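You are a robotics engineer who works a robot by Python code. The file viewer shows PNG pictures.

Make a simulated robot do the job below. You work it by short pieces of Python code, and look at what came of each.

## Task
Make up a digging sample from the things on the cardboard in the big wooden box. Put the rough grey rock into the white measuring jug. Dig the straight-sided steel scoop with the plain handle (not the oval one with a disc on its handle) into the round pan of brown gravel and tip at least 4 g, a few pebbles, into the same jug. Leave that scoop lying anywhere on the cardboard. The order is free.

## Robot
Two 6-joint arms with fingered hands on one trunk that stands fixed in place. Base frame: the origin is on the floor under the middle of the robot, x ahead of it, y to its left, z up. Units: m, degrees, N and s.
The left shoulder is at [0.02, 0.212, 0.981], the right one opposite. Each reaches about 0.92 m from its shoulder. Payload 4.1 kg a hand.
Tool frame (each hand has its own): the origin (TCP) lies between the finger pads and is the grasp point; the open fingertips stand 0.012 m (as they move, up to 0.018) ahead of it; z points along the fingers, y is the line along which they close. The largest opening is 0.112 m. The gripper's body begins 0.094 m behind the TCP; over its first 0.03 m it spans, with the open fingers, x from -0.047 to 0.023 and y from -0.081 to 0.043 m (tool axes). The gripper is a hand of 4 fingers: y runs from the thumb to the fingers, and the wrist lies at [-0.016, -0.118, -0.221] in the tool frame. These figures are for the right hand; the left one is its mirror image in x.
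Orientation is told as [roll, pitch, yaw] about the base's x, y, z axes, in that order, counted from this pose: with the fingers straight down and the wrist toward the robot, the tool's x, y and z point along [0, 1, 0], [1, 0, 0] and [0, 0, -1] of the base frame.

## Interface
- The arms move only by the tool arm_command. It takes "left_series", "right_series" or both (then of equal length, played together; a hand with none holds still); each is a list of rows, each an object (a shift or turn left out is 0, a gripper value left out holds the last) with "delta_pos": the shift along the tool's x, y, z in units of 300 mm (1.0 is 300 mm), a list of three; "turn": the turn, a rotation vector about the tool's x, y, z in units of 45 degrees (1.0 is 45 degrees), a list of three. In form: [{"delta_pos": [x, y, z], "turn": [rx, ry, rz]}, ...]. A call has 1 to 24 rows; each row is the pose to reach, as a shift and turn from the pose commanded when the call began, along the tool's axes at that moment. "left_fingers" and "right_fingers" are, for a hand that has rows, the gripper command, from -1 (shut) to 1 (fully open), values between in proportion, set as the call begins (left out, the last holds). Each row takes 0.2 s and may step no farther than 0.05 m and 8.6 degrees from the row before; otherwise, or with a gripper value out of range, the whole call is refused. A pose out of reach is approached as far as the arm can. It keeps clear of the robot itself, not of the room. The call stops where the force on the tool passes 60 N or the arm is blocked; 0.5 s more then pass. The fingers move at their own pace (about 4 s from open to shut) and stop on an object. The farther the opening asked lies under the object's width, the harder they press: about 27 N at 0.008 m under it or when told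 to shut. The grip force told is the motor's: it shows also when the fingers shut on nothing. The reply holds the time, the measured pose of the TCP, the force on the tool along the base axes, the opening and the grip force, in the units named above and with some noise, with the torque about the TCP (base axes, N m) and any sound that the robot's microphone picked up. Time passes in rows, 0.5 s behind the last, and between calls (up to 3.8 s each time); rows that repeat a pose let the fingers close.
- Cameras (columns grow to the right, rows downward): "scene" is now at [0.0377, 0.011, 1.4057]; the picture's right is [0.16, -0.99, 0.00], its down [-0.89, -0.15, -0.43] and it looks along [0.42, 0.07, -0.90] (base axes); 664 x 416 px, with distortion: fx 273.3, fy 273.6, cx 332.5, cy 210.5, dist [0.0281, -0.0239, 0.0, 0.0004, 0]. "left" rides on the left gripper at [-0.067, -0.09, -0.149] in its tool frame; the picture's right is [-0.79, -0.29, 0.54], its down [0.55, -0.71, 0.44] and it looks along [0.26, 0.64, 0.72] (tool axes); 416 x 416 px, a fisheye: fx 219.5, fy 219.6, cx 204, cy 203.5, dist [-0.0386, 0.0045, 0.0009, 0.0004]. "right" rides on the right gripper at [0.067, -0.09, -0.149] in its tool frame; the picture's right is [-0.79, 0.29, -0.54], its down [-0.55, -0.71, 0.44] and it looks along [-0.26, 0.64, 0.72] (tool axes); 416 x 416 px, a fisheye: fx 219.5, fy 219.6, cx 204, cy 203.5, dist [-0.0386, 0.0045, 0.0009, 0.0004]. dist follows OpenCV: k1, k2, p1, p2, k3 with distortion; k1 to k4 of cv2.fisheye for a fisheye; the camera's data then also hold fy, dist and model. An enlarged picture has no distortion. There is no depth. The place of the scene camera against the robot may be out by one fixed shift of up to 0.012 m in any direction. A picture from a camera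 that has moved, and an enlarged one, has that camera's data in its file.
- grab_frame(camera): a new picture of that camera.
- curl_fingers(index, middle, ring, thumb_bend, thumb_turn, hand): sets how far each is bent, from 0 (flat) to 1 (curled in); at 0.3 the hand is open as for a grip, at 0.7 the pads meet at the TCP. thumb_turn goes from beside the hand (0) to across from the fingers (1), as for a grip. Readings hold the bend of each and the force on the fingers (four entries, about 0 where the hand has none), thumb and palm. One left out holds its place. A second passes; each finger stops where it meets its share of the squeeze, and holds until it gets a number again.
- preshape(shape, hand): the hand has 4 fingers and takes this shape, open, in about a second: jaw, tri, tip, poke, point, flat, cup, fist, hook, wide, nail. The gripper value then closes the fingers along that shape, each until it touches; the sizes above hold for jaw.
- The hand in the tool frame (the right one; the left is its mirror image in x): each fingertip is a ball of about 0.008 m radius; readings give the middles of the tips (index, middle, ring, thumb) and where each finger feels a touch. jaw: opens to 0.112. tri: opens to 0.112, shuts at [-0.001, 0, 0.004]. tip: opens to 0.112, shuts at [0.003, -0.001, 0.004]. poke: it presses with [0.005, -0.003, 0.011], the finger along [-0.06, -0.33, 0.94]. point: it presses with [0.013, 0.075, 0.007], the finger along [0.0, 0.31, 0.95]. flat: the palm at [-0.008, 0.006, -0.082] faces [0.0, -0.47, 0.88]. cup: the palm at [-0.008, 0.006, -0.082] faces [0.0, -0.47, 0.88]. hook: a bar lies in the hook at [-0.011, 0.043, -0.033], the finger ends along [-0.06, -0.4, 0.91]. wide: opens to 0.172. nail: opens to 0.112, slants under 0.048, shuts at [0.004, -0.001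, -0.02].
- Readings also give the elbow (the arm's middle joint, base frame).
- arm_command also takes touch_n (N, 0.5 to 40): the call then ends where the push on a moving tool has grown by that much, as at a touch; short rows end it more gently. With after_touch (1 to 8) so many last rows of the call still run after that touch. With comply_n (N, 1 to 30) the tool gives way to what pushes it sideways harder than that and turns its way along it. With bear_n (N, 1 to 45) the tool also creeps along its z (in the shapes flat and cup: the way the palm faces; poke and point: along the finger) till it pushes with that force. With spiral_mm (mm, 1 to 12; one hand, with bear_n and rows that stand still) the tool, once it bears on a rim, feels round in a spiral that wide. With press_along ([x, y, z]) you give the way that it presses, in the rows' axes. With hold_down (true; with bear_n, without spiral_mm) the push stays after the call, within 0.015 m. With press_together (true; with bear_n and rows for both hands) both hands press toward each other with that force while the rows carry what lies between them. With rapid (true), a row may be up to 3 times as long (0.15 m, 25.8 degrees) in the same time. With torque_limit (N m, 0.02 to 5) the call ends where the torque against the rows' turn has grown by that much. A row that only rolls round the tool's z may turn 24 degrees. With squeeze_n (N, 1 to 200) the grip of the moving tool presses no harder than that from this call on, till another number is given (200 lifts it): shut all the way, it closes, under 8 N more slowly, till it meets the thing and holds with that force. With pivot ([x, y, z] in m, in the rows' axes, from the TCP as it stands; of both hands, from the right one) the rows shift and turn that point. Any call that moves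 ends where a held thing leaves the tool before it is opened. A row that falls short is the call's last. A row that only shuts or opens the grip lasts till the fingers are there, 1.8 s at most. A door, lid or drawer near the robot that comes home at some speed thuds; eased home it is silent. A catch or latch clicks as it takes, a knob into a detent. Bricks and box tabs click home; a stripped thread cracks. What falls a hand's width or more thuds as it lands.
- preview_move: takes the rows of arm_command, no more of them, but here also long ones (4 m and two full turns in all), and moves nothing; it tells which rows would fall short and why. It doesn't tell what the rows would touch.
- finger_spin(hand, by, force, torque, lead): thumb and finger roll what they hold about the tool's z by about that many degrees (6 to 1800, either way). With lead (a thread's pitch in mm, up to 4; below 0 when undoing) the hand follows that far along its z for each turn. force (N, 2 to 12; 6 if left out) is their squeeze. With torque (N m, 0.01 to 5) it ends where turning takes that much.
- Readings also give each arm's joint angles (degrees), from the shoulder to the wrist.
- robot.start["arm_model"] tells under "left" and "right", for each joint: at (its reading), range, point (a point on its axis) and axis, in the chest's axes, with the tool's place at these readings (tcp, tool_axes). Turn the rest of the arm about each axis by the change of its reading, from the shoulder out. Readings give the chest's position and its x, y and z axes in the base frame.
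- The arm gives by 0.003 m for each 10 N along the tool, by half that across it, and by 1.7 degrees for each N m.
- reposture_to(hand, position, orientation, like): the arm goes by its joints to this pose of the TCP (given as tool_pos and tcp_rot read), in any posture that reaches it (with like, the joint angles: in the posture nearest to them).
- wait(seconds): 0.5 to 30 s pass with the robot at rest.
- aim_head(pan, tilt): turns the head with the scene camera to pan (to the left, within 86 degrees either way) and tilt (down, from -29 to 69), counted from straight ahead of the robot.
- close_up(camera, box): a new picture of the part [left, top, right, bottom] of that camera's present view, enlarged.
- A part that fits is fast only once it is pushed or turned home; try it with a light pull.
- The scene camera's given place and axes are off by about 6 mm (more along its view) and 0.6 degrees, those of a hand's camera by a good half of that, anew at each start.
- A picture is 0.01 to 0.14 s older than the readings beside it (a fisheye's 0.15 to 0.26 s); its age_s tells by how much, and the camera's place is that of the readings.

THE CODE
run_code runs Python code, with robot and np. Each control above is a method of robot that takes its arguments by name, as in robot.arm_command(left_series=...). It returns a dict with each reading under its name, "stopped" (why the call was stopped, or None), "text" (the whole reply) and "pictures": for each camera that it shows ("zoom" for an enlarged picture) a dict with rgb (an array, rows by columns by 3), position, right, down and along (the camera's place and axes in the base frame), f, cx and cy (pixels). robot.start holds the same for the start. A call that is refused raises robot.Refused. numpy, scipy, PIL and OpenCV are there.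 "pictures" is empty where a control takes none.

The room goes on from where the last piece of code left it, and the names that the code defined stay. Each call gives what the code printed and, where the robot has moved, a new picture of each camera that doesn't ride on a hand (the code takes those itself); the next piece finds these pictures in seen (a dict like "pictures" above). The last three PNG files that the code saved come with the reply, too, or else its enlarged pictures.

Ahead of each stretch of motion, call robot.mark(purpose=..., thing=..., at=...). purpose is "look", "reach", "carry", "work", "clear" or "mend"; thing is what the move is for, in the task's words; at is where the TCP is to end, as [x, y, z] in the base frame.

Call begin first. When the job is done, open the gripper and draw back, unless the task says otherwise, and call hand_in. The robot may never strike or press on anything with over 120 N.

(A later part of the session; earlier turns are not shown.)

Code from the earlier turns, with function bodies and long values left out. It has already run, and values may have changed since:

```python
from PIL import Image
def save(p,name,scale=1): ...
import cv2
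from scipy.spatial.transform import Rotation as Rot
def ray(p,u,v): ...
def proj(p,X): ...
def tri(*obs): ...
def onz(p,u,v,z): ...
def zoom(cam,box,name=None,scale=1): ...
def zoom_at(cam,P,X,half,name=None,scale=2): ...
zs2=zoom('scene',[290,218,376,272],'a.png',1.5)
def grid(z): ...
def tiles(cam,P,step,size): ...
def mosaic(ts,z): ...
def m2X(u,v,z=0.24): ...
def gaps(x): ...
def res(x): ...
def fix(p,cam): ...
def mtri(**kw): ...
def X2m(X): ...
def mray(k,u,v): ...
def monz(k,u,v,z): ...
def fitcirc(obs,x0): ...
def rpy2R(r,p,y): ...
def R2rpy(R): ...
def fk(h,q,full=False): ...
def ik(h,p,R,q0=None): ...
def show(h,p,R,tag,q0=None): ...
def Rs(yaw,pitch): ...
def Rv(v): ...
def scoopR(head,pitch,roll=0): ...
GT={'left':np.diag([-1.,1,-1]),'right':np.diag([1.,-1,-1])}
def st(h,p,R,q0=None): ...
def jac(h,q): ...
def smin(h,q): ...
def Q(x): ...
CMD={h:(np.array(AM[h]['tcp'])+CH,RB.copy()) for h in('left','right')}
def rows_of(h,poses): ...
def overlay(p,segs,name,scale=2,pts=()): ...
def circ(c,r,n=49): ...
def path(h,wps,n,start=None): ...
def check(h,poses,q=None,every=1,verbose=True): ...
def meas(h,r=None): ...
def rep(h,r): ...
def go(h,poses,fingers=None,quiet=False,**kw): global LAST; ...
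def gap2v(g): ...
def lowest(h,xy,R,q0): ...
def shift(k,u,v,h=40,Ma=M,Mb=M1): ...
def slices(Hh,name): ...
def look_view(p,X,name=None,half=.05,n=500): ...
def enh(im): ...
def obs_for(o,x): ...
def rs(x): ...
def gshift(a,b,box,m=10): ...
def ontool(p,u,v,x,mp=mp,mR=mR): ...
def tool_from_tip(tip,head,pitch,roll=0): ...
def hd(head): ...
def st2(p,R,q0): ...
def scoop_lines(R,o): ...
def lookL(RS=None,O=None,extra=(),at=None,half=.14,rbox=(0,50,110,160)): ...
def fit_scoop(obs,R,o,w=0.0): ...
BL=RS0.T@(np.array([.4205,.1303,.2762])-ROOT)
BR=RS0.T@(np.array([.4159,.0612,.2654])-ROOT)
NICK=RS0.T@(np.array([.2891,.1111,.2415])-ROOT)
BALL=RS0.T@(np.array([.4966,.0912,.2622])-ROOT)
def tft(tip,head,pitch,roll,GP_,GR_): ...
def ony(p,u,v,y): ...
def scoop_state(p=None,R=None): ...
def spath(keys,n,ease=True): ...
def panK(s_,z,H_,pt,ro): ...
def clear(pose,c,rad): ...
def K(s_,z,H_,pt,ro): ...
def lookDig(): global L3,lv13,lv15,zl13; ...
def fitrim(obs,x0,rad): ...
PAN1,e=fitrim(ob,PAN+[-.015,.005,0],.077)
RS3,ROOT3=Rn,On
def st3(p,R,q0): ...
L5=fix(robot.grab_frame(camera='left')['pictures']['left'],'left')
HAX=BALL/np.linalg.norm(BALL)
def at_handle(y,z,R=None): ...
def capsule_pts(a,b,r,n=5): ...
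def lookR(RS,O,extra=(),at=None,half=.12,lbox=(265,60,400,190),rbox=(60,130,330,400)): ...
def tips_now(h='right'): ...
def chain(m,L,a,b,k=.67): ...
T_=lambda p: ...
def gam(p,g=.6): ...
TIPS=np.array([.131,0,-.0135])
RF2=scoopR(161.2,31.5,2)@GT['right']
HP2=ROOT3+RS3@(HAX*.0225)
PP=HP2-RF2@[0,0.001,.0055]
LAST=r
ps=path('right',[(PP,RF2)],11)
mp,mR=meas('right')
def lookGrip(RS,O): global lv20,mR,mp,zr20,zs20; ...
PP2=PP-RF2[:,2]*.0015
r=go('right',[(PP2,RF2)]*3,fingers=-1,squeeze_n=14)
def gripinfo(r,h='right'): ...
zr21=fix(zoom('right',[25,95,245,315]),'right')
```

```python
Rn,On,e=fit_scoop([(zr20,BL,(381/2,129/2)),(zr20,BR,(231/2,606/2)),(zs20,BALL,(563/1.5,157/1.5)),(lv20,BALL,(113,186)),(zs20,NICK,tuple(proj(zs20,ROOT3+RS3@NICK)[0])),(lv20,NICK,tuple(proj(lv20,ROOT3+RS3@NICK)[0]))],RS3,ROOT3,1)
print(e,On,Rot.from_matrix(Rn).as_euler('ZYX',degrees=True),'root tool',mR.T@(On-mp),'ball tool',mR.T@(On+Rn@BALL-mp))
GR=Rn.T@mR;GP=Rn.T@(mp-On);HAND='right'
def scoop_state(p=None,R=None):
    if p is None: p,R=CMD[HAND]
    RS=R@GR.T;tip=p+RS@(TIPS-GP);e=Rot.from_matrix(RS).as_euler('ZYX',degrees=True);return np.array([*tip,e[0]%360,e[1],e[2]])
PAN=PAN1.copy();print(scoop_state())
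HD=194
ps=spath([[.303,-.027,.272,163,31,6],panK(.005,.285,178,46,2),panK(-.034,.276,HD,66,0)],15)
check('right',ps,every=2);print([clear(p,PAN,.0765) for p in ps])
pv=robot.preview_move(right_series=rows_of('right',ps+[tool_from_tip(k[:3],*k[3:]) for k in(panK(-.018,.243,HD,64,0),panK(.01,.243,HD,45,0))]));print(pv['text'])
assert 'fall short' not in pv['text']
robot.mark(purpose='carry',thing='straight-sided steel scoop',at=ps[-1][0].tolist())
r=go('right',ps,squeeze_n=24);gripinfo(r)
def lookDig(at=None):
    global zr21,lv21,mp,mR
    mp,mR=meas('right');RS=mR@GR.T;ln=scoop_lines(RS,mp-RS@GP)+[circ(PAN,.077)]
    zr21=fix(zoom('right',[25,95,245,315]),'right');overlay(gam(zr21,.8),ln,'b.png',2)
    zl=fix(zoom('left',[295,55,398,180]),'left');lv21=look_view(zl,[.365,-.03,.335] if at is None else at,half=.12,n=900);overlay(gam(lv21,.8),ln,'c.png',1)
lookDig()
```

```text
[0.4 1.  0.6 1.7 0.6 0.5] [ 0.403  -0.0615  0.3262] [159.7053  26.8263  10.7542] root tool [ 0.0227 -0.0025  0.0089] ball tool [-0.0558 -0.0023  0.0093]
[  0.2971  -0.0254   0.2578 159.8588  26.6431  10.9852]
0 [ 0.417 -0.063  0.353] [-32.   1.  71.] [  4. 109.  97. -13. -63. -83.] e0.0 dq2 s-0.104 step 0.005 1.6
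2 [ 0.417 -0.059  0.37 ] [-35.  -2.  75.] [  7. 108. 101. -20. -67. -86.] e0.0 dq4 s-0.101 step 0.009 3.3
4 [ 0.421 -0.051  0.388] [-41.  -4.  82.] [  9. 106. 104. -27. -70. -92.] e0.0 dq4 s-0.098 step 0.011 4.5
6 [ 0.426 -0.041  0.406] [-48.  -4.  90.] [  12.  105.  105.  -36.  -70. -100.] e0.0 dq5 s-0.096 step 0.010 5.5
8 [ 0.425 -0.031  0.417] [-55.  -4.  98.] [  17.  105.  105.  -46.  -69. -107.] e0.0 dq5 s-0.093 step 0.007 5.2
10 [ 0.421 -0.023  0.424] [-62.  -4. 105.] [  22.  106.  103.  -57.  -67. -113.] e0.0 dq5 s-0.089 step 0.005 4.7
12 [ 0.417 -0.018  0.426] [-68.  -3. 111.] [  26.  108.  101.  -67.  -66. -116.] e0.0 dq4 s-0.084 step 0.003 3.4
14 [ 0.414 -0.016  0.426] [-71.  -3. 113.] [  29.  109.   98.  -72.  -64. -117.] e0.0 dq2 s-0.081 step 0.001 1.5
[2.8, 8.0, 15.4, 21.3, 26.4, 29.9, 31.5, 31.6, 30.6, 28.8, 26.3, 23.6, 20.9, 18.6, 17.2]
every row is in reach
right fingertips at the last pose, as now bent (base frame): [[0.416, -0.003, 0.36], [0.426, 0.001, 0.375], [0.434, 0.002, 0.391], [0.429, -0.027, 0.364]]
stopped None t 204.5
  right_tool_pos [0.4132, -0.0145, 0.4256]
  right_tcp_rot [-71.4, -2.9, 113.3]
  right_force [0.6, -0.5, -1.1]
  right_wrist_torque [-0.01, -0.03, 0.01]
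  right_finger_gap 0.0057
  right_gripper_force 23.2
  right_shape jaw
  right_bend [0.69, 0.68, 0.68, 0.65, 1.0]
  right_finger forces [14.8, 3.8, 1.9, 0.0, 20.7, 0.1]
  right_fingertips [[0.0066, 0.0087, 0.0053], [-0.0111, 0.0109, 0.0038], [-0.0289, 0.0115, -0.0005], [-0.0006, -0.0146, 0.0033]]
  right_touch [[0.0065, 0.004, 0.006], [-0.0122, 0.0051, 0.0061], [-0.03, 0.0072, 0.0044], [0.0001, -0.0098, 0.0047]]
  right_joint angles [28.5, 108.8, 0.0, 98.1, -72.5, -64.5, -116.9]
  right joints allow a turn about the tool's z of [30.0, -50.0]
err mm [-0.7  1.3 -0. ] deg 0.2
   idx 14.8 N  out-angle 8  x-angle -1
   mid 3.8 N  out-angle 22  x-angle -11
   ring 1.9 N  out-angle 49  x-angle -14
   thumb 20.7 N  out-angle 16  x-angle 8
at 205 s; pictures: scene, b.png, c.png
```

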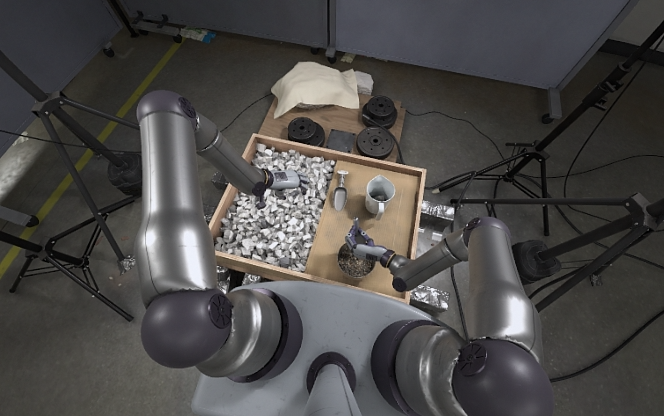

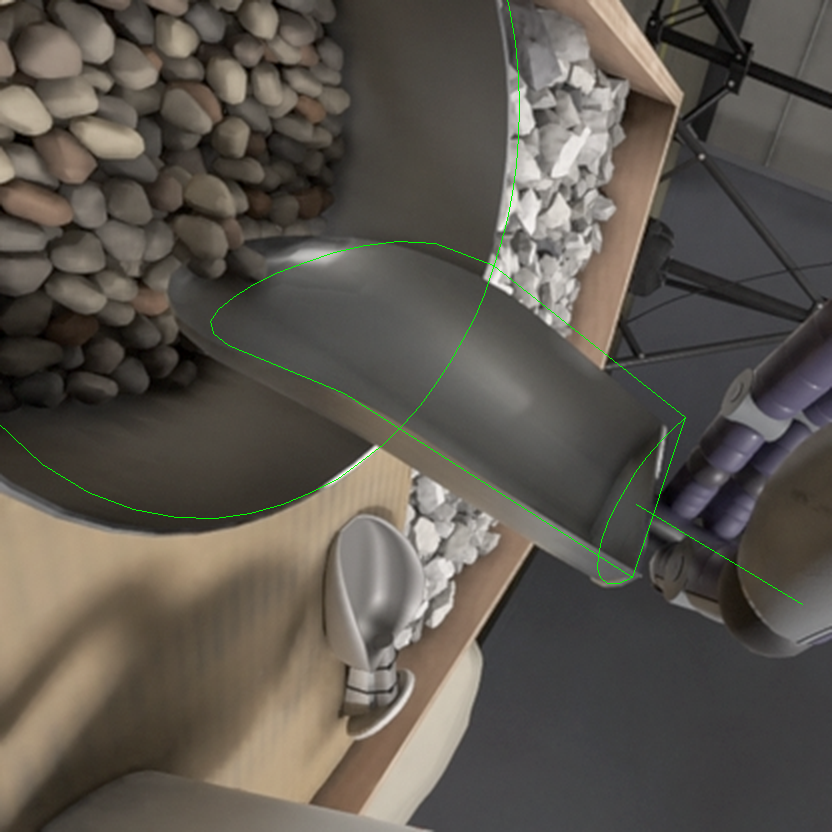

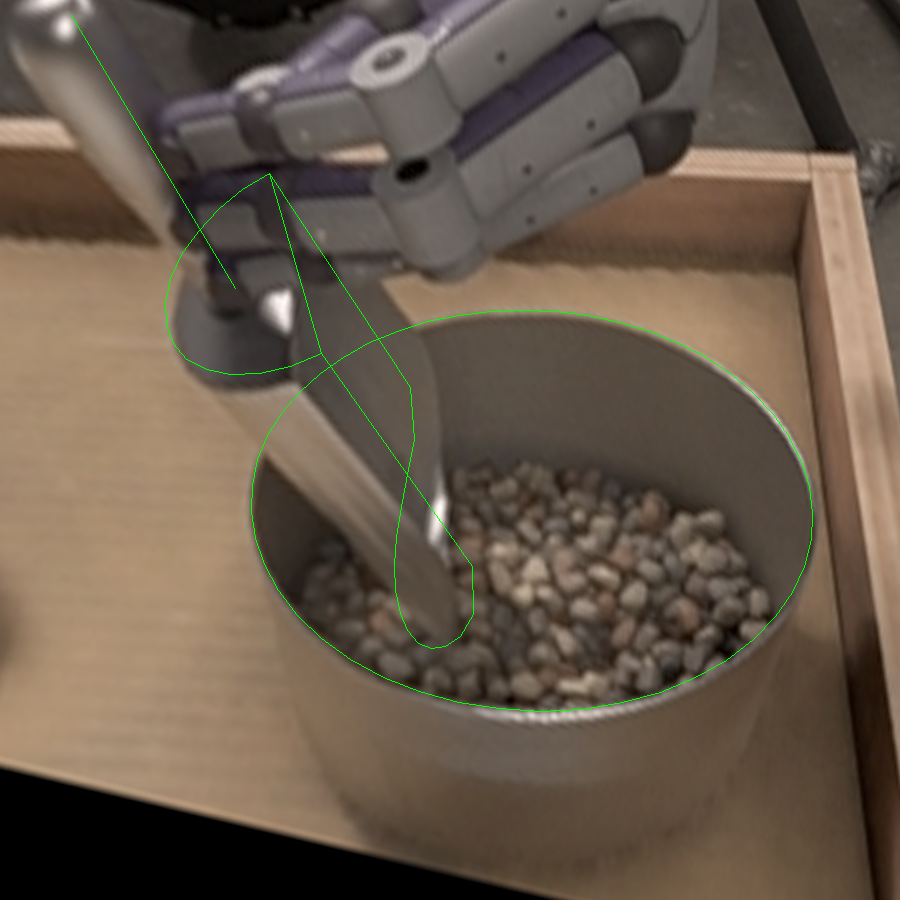

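```python
old=zr21;lookDig(at=[.385,-.025,.365])
def diffimg(a,b,name):
    a=cv2.cvtColor(gam(a,.7)['rgb'],cv2.COLOR_RGB2GRAY);b=cv2.cvtColor(gam(b,.7)['rgb'],cv2.COLOR_RGB2GRAY);Image.fromarray(np.stack([a,b,b],-1)).resize((832,832),Image.LANCZOS).save(name)
zs21=fix(zoom('scene',[312,215,408,275]),'scene');save(gam(zs21,.8),'a.png',1.5)
diffimg(old,zr21,'d.png')
zr20=fix(zoom('right',[145,190,255,300]),'right');save(gam(zr20,.7),'e.png',2)
Image.fromarray(np.hstack([np.array(Image.open(n)) for n in('d.png','e.png')])).save('f.png');Image.open('c.png').save('c.png');Image.open('a.png').save('a.png')
print(tips_now())
```

```text
[[ 0.0081  0.0084  0.0045]
 [-0.011   0.012   0.005 ]
 [-0.0286  0.0121  0.001 ]
 [ 0.001  -0.0145  0.0031]]
at 212 s; pictures: scene, f.png, c.png, a.png
```

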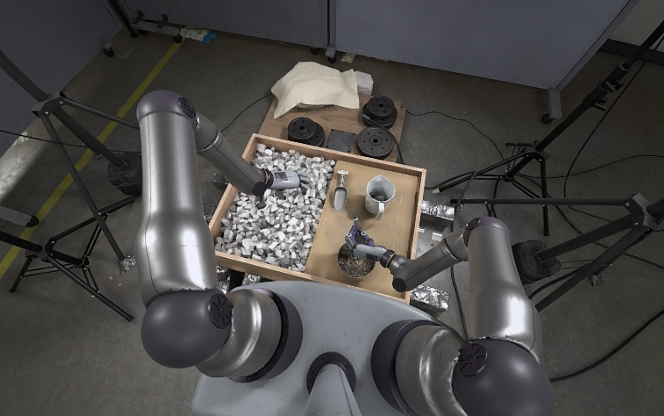

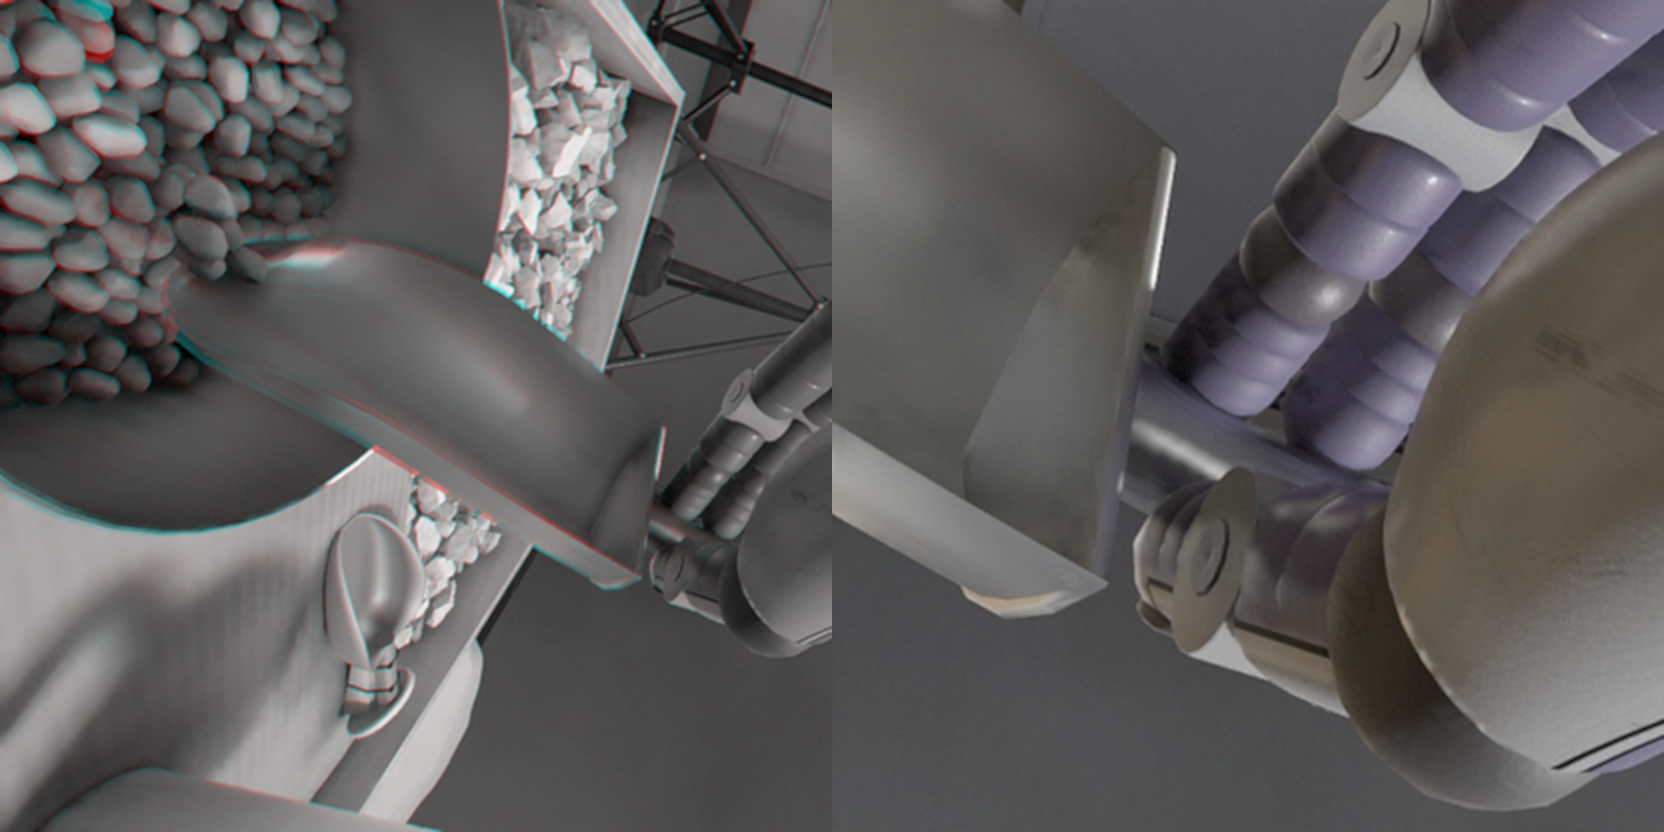

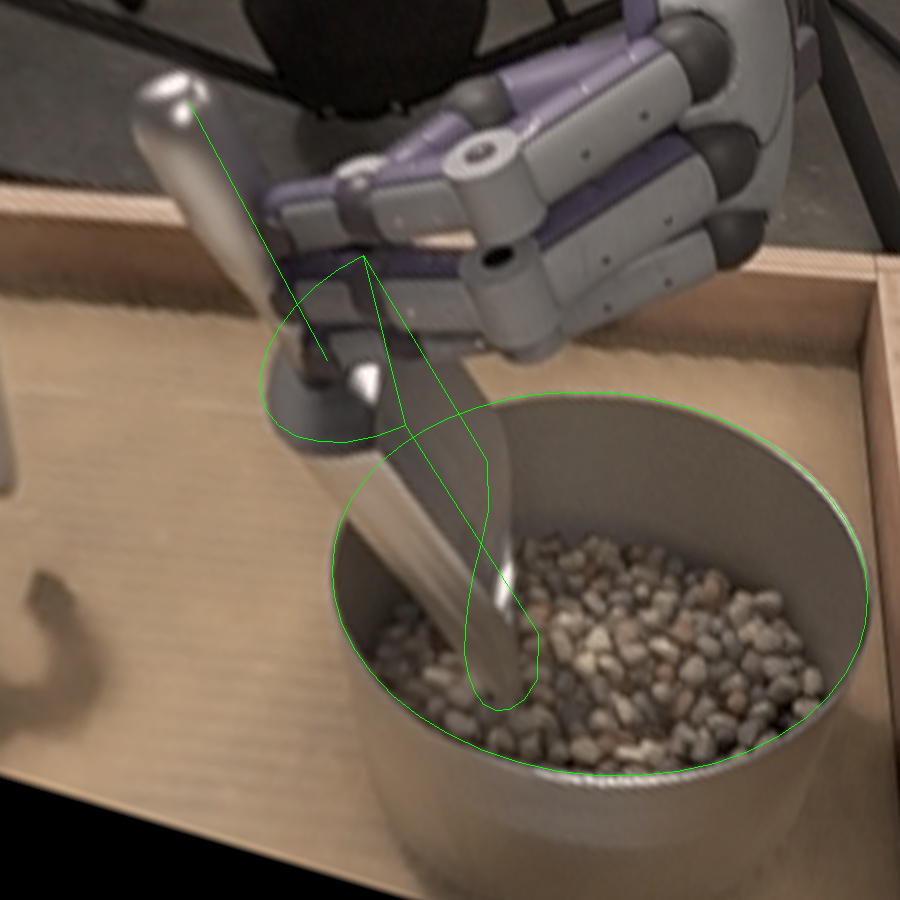

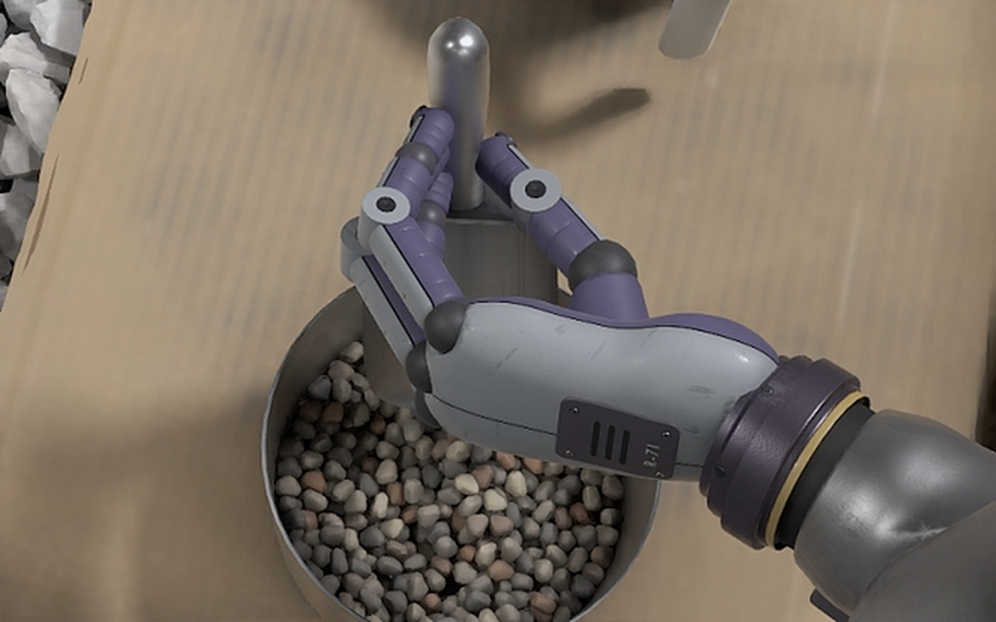

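```python
RS=mR@GR.T
Rn,On,e=fit_scoop([(zr20,BL,(339/2,149/2)),(zr20,BR,(270/2,581/2)),(zs21,BALL,(459/1.5,47/1.5)),(lv21,BALL,(178,117)),(lv21,BL,(377,452)),(zr21,NICK,(215/2,262/2))],RS,mp-RS@GP,1)
print(e,On,Rot.from_matrix(Rn).as_euler('ZYX',degrees=True),'root tool',mR.T@(On-mp),'ball tool',mR.T@(On+Rn@BALL-mp),'nick',On+Rn@NICK)
print('change in scoop frame',np.degrees(Rot.from_matrix(RS.T@Rn).as_rotvec()))
overlay(gam(lv21,.8),scoop_lines(Rn,On),'c.png',1)
zb=fix(zoom('right',[35,108,115,188]),'right');save(gam(zb,.55),'b.png',2)
zc=fix(zoom('left',[325,100,375,155]),'left');vc=look_view(zc,On+Rn@NICK,half=.045,n=800);save(gam(vc,.6),'d.png')
```

```text
[1.  1.7 1.6 1.8 1.1 1.2] [ 0.4154 -0.0188  0.398 ] [-162.6593   62.6711   14.1257] root tool [ 0.0257 -0.0062  0.009 ] ball tool [-0.0526 -0.0036  0.0149] nick [ 0.3713 -0.0357  0.2759]
change in scoop frame [11.1894 -3.3273  1.8118]
at 217 s; pictures: c.png, b.png, d.png
```

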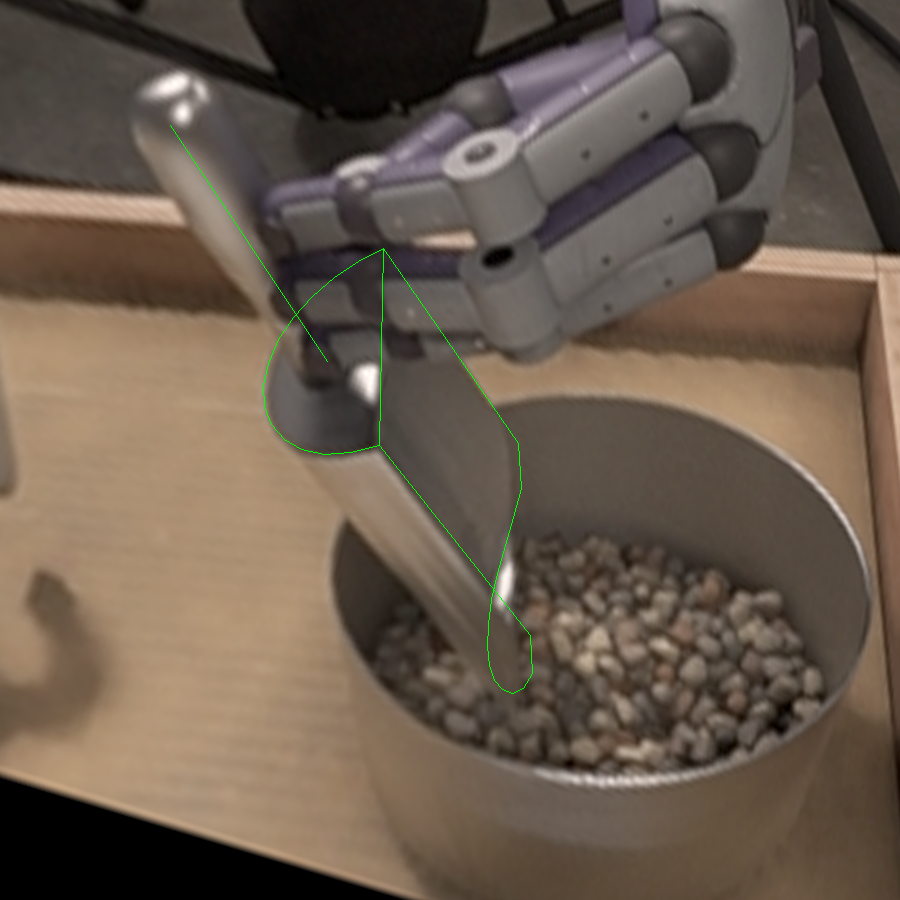

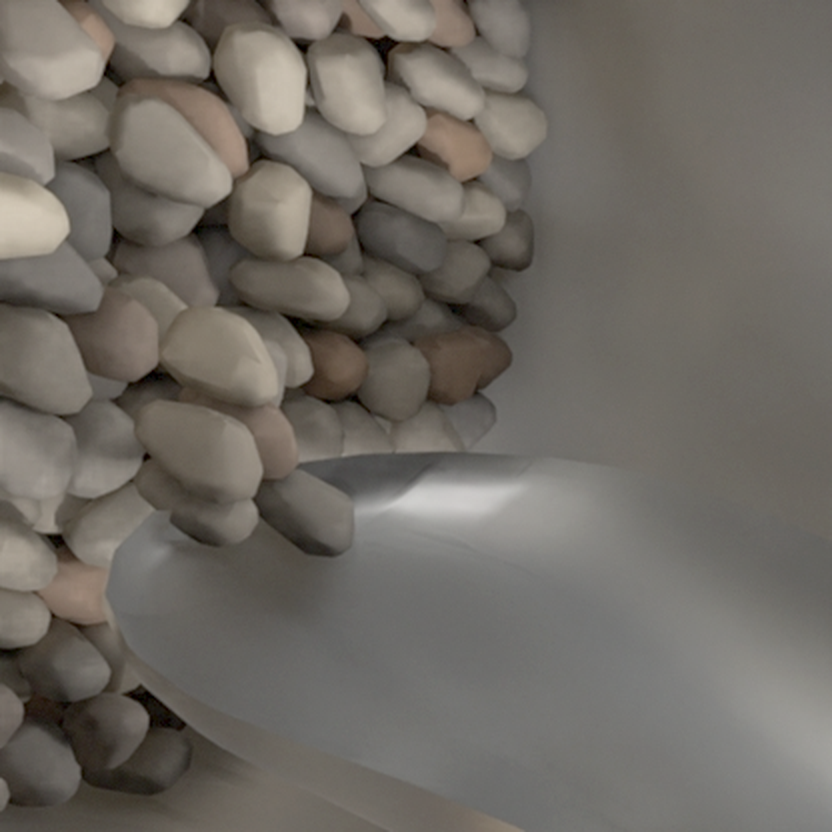

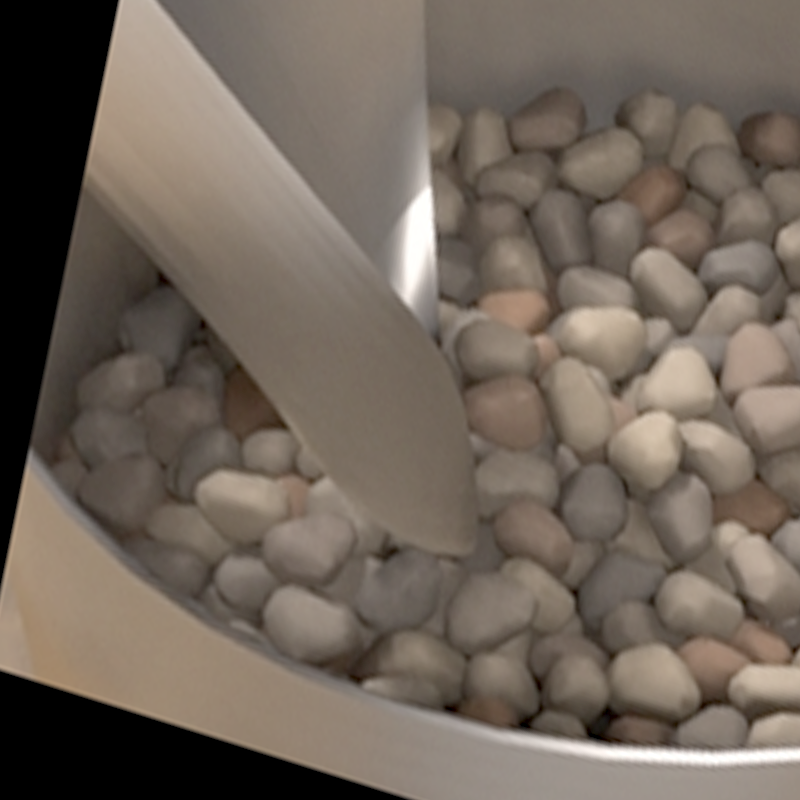

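```python
segs=[];pp=[]
for u,v in((310,512),(215,520),(200,450),(220,355),(272,440)):
    o,d=ray(zb,u/2,v/2);P=[o+d*(z-o[2])/d[2] for z in(.262,.27,.28,.29,.30)];segs.append(np.array(P));pp+=P[:1]
    print((u,v),[np.round(Rn.T@(p-On),3).tolist() for p in P])
overlay(gam(vc,.6),segs,'d.png',1,pts=pp)
zs22=fix(zoom('scene',[322,238,392,282]),'scene');overlay(gam(zs22,.7),segs,'a.png',1.5,pts=pp)
```

```text
(310, 512) [[0.135, -0.026, -0.03], [0.131, -0.017, -0.022], [0.126, -0.006, -0.012], [0.121, 0.005, -0.002], [0.117, 0.017, 0.008]]
(215, 520) [[0.137, -0.013, -0.028], [0.133, -0.005, -0.02], [0.128, 0.005, -0.01], [0.123, 0.016, -0.001], [0.118, 0.026, 0.009]]
(200, 450) [[0.141, -0.013, -0.02], [0.137, -0.005, -0.013], [0.132, 0.006, -0.003], [0.127, 0.016, 0.006], [0.121, 0.026, 0.015]]
(220, 355) [[0.146, -0.017, -0.01], [0.141, -0.009, -0.003], [0.136, 0.002, 0.005], [0.13, 0.012, 0.014], [0.125, 0.023, 0.022]]
(272, 440) [[0.14, -0.022, -0.02], [0.136, -0.013, -0.013], [0.131, -0.003, -0.004], [0.126, 0.008, 0.006], [0.12, 0.019, 0.015]]
at 220 s; pictures: d.png, a.png
```

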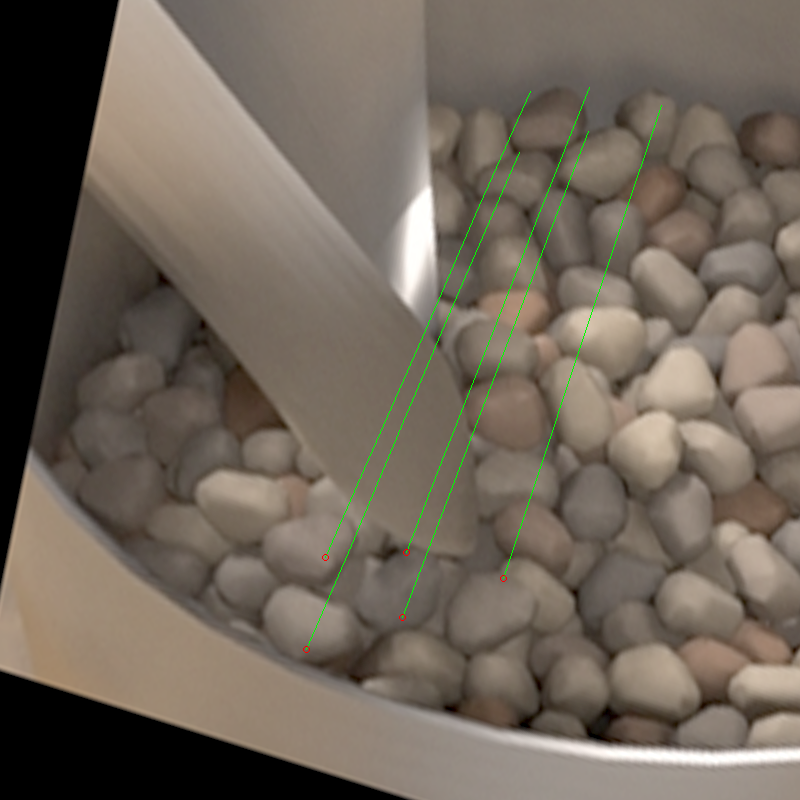

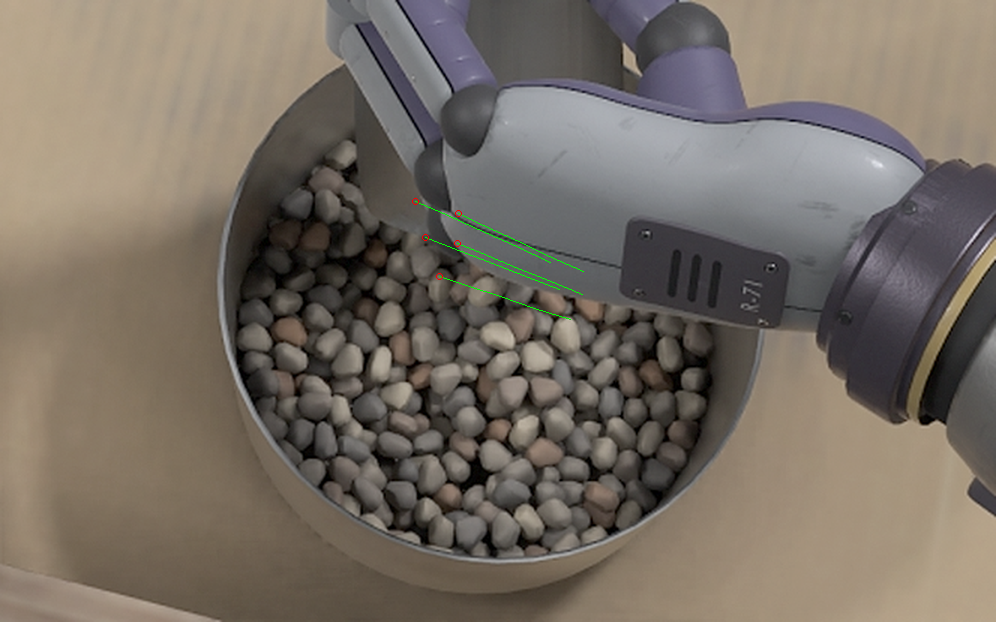

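```python
GR=Rn.T@mR;GP=Rn.T@(mp-On);s0=scoop_state();print(s0)
def K(s_,z,H_,pt,ro): return [*(PAN+hd(183)*s_+[0,-.003,0])[:2],z,H_,pt,ro]
ps=spath([K(-.023,.266,196,63,12),K(-.008,.257,195,63,10),K(.012,.252,195,62,10)],12,ease=False)
check('right',ps,every=4);print([clear(p,PAN,.0765) for p in ps])
robot.mark(purpose='work',thing='round pan of brown gravel',at=ps[-1][0].tolist())
r=go('right',ps,touch_n=4);gripinfo(r);print(scoop_state(*meas('right')))
old=zr21;lookDig(at=[.36,-.025,.345])
zs21=fix(zoom('scene',[310,222,406,282]),'scene');overlay(gam(zs21,.8),[circ(PAN,.077)],'a.png',1.5)
```

```text
[  0.3703  -0.0377   0.2759 197.1943  62.4801  14.0719]
0 [ 0.412 -0.016  0.422] [-72.  -3. 113.] [  30.  109.   97.  -74.  -64. -116.] e0.0 dq2 s-0.079 step 0.004 0.5
4 [ 0.401 -0.018  0.411] [-72.  -4. 114.] [  33.  111.   94.  -79.  -62. -114.] e0.0 dq1 s-0.075 step 0.004 0.4
8 [ 0.387 -0.02   0.405] [-72.  -5. 115.] [  36.  112.   95.  -81.  -61. -115.] e0.0 dq0 s-0.073 step 0.004 0.2
11 [ 0.376 -0.02   0.402] [-71.  -5. 115.] [  37.  112.   96.  -81.  -61. -117.] e0.0 dq0 s-0.073 step 0.003 0.3
[19.8, 19.9, 20.6, 22.1, 24.2, 26.8, 29.4, 31.9, 34.4, 36.8, 37.6, 35.9]
stopped stopped in row 8 (right hand): the force on the tool changed by as much as was asked; the commanded pose now lies on the row's line, as far along as the tool got t 222.4
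  right_tool_pos [0.3995, -0.0185, 0.4098]
  right_tcp_rot [-72.3, -4.3, 114.4]
  right_force [1.0, 0.7, 0.6]
  right_wrist_torque [-0.02, 0.0, -0.02]
  right_finger_gap 0.0057
  right_gripper_force 24.0
  right_shape jaw
  right_bend [0.7, 0.68, 0.68, 0.66, 1.0]
  right_finger forces [15.4, 3.5, 1.9, 0.1, 20.1, 0.0]
  right_fingertips [[0.0068, 0.0074, 0.0043], [-0.0111, 0.0109, 0.0038], [-0.0289, 0.0115, -0.0005], [-0.0006, -0.0145, 0.0026]]
  right_touch [[0.0074, 0.0026, 0.0054], [-0.0117, 0.0054, 0.0054], [-0.0301, 0.0061, 0.0053], [-0.0003, -0.01, 0.0054]]
  right_joint angles [33.5, 111.5, 0.0, 94.4, -79.3, -62.6, -115.2]
  right joints allow a turn about the tool's z of [20.0, -50.0]
  stopped in row 8 (right hand) the force on the tool changed by as much as was asked; the commanded pose now lies on the row's line, as far along as the tool got
err mm [23.   1.2  8.2] deg 1.5
   idx 15.4 N  out-angle 13  x-angle 7
   mid 3.5 N  out-angle 16  x-angle -6
   ring 1.9 N  out-angle 47  x-angle -13
   thumb 20.1 N  out-angle 32  x-angle 4
[  0.3574  -0.0368   0.2591 195.427   63.3801  10.8078]
at 224 s; pictures: scene, b.png, c.png, a.png
```

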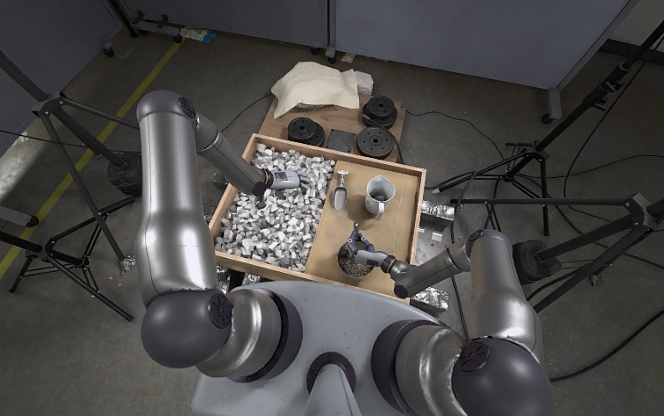

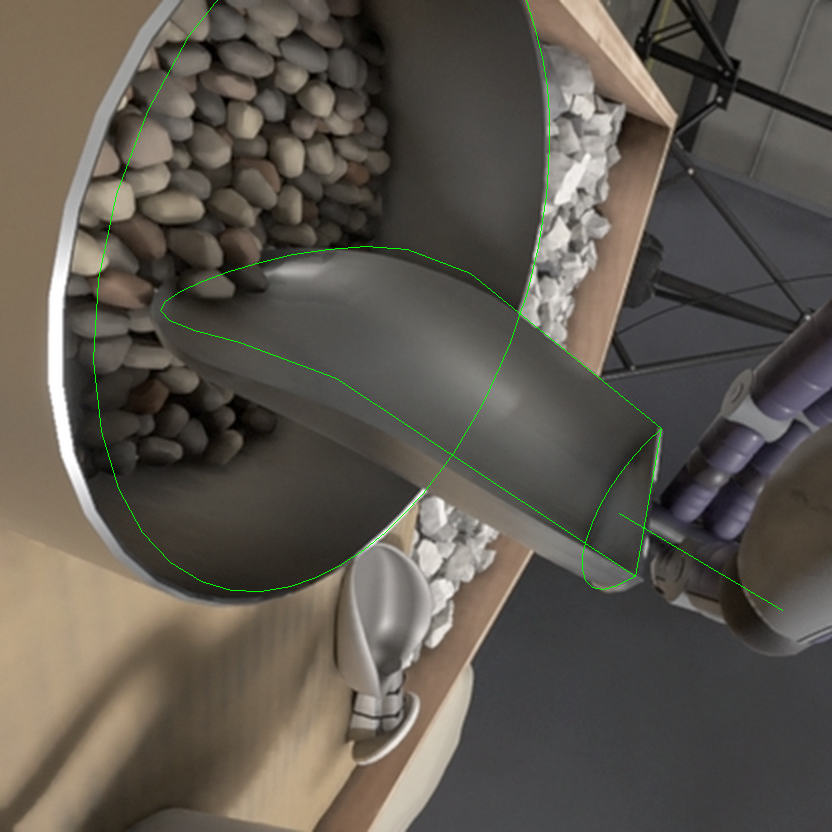

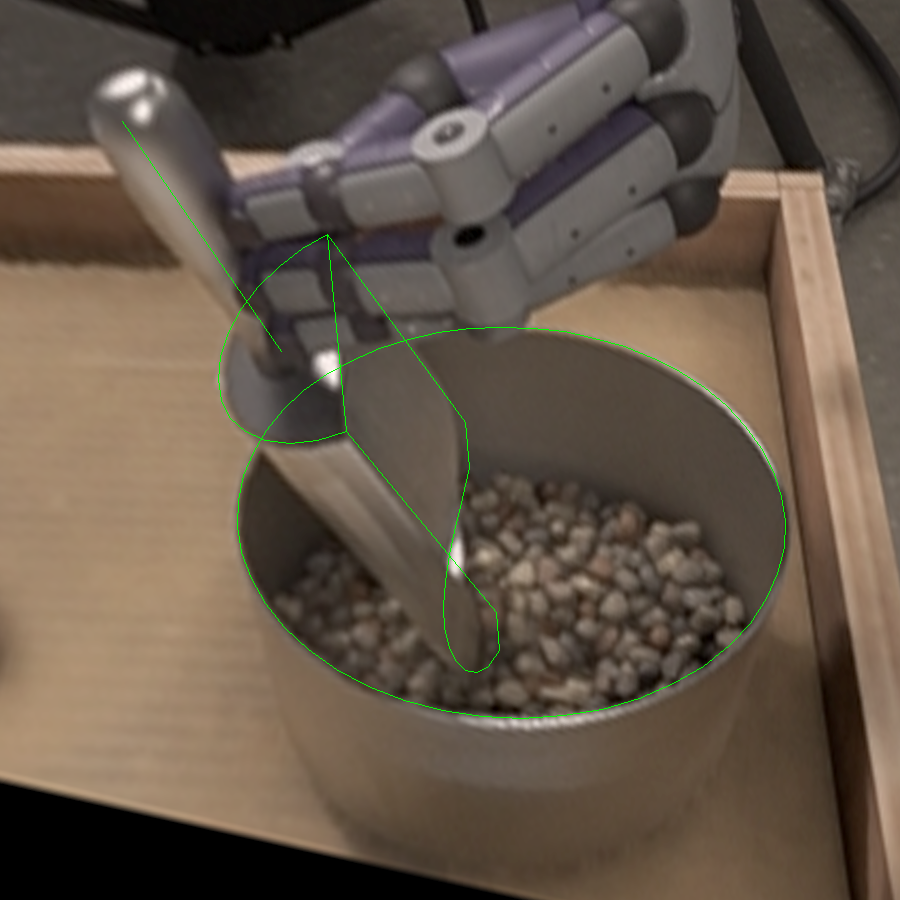

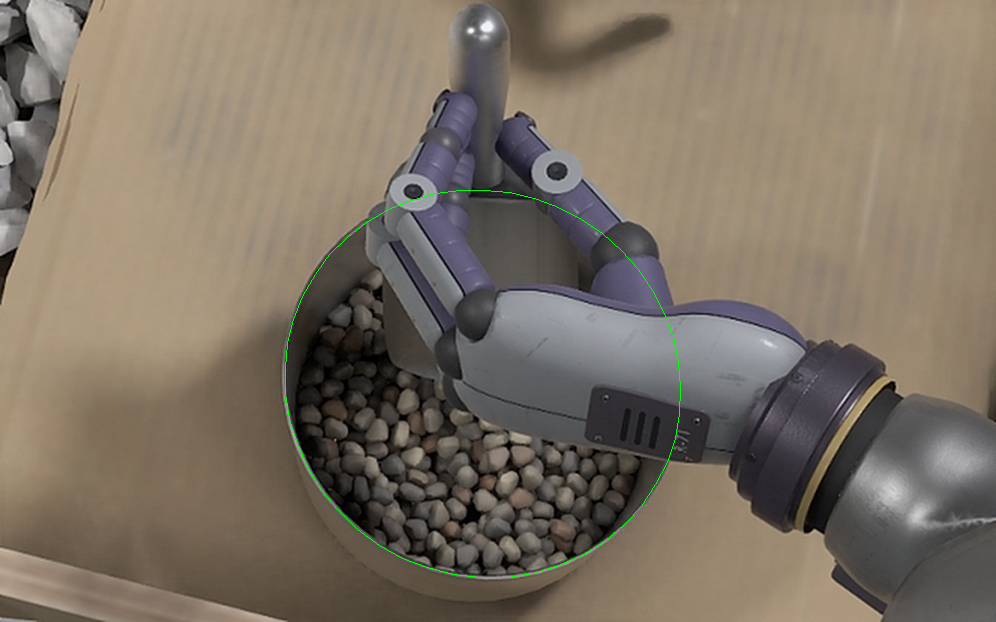

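```python
def ortho(p,c,z,half=.08,n=640):
    t=np.linspace(half,-half,n);XX,YY=np.meshgrid(c[0]+t,c[1]+t,indexing='ij')
    uv=proj(p,np.stack([XX,YY,np.full_like(XX,z)],-1).reshape(-1,3)).reshape(n,n,2).astype(np.float32)
    return cv2.remap(gam(p,.7)['rgb'],uv[...,0],uv[...,1],cv2.INTER_CUBIC)
zc2=fix(zoom('left',[325,100,375,155]),'left')
o=np.array([.015,0,0])
Image.fromarray(np.hstack([ortho(fix(zs2,'scene'),np.array([.3582,-.034,0])+o,.264,.045,520),ortho(zc,PAN+o,.263,.045,520),ortho(zc2,PAN+o,.263,.045,520)])).save('d.png')
zb2=fix(zoom('right',[35,108,115,188]),'right');save(gam(zb2,.55),'b.png',2)
vc2=look_view(zc2,[.355,-.036,.265],half=.045,n=800);save(gam(vc2,.6),'c.png')
```

```text
at 228 s; pictures: d.png, b.png, c.png
```

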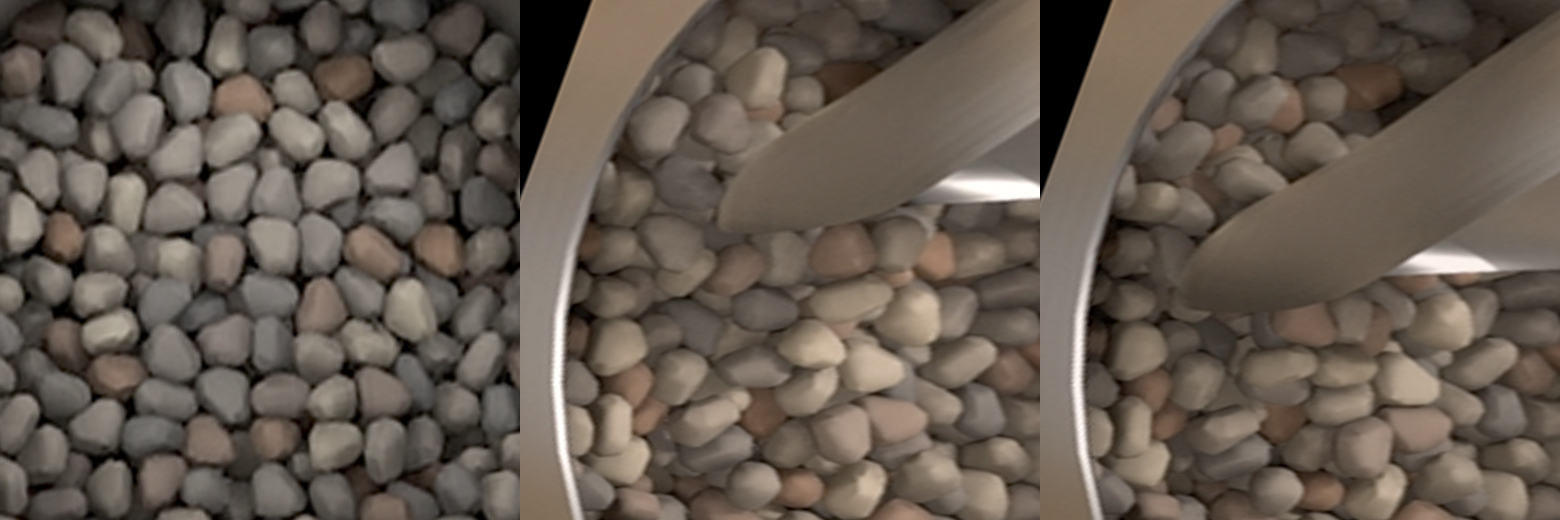

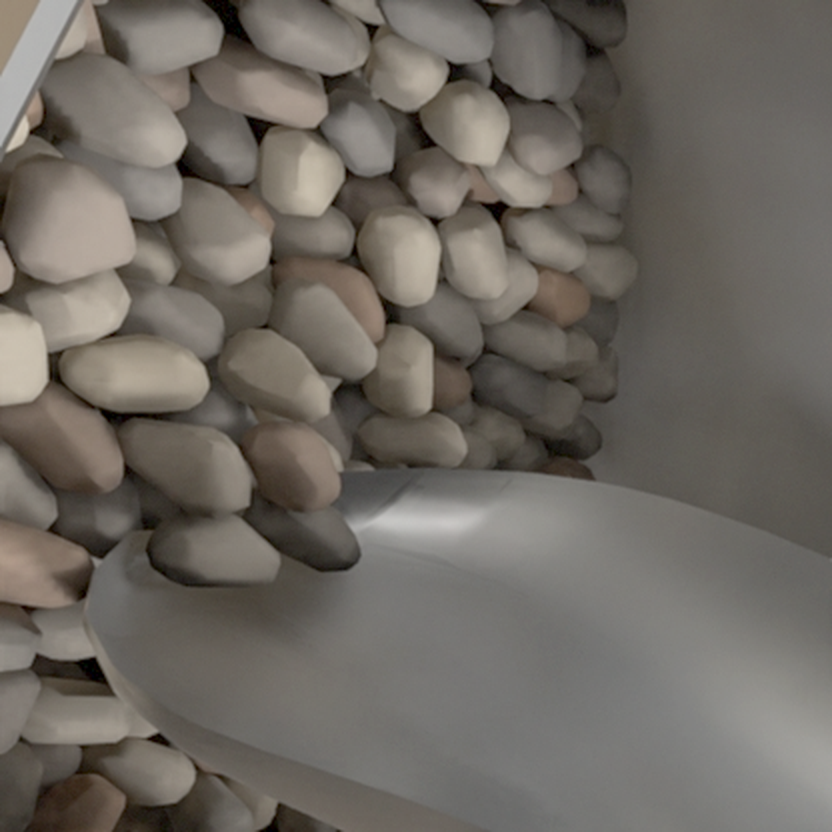

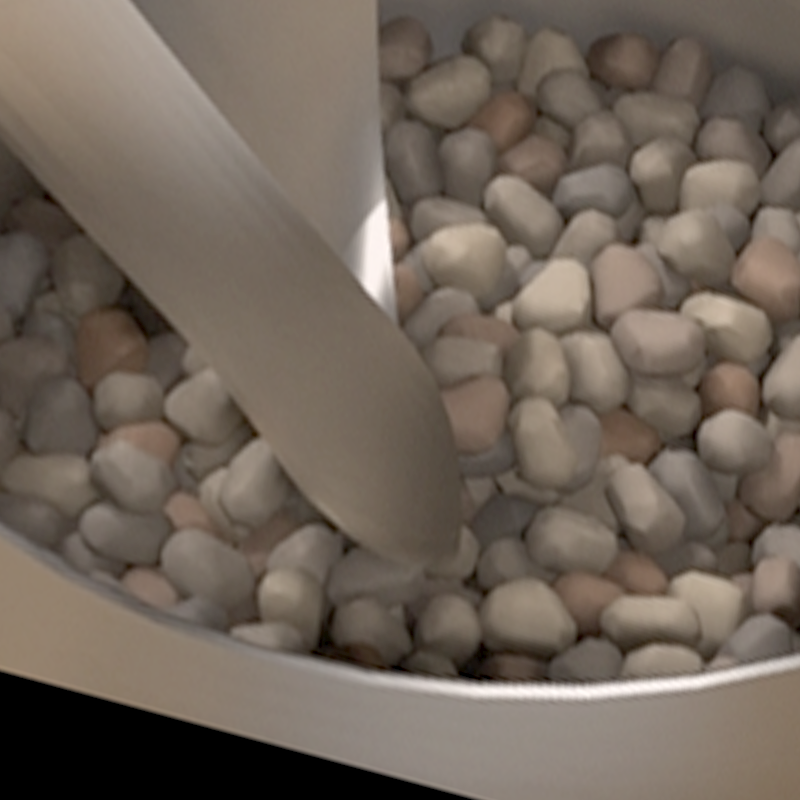

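```python
CMD['right']=meas('right')
def rotK(s_,z,dp,dh,R0s):
    R=Rv([0,0,dh])@Rv(np.cross([0,0,1],hd(183))*dp)@R0s;tip=np.array(K(s_,z,0,0,0)[:3])
    return tip+R@(GP-TIPS),R@GR
R0s=CMD['right'][1]@GR.T
ps=[rotK(-.0147+.032*t,.259-.001*t,10*min(1,t*1.6),5*min(1,t*1.6),R0s) for t in np.linspace(0,1,11)[1:]]
check('right',ps,every=3);print([clear(p,PAN,.0765) for p in ps]);print('cam',ps[-1][0]+ps[-1][1]@[.067,-.09,-.149],'wrist',ps[-1][0]+ps[-1][1]@[-.016,-.118,-.221])
pv=robot.preview_move(right_series=rows_of('right',ps));print(pv['text']);assert 'fall short' not in pv['text']
robot.mark(purpose='work',thing='round pan of brown gravel',at=ps[-1][0].tolist())
r=go('right',ps,touch_n=4.5);gripinfo(r);print(scoop_state(*meas('right')))
def lookDig2():
    lookDig(at=[.35,-.03,.345])
    zs21=fix(zoom('scene',[310,222,406,282]),'scene');overlay(gam(zs21,.8),[circ(PAN,.077)],'a.png',1.5)
    zc2=fix(zoom('left',[328,100,392,164]),'left');vc2=look_view(zc2,[.33,-.036,.27],half=.06,n=900);save(gam(vc2,.6),'d.png')
    Image.fromarray(np.hstack([np.array(Image.open(n)) for n in('c.png','d.png')])).save('f.png');Image.open('a.png').save('a.png');Image.open('b.png').save('b.png')
    return zs21,vc2
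zs21,vc2=lookDig2()
```

```text
0 [ 0.392 -0.018  0.411] [-74.  -4. 115.] [  35.  112.   94.  -82.  -62. -117.] e0.0 dq2 s-0.074 step 0.008 1.8
3 [ 0.369 -0.019  0.413] [-78.  -2. 118.] [  41.  113.   94.  -89.  -61. -121.] e0.0 dq3 s-0.070 step 0.008 1.8
6 [ 0.349 -0.02   0.414] [-82.  -1. 120.] [  46.  114.   93.  -96.  -59. -124.] e0.0 dq1 s-0.066 step 0.004 0.4
9 [ 0.339 -0.02   0.414] [-82.  -1. 120.] [  47.  115.   94.  -97.  -58. -125.] e0.0 dq1 s-0.065 step 0.003 0.0
[29.9, 34.8, 39.2, 38.6, 36.8, 34.5, 32.3, 30.3, 28.1, 25.8]
cam [ 0.2473 -0.1762  0.3684] wrist [ 0.2104 -0.2307  0.4607]
every row is in reach
right fingertips at the last pose, as now bent (base frame): [[0.337, -0.012, 0.406], [0.338, -0.008, 0.423], [0.337, -0.01, 0.442], [0.349, -0.032, 0.412]]
stopped stopped in row 6 (right hand): the held thing left the tool; the commanded pose is now the measured one t 234.2
  right_tool_pos [0.3582, -0.0203, 0.4127]
  right_tcp_rot [-80.1, -1.4, 119.3]
  right_force [-0.3, 0.2, -0.4]
  right_wrist_torque [0.0, 0.01, -0.02]
  right_finger_gap 0.0001
  right_gripper_force 13.2
  right_shape jaw
  right_bend [0.7, 0.71, 0.71, 0.7, 1.0]
  right_finger forces [0.0, 0.0, 0.0, 0.0, 0.0, 0.0]
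  right_fingertips [[0.0056, 0.0038, 0.0052], [-0.0118, 0.004, 0.0037], [-0.0293, 0.0051, -0.0007], [0.0001, -0.0059, 0.0028]]
  right_joint angles [43.6, 113.9, 0.0, 93.4, -93.5, -59.4, -121.9]
  right joints allow a turn about the tool's z of [10.0, -30.0]
  stopped in row 6 (right hand) the held thing left the tool; the commanded pose is now the measured one
err mm [19.   0.1 -1.2] deg 1.8
   idx no touch
   mid no touch
   ring no touch
   thumb no touch
[  0.3397  -0.0385   0.2573 204.6386  71.4674  15.8849]
at 236 s; pictures: scene, f.png, a.png, b.png
```

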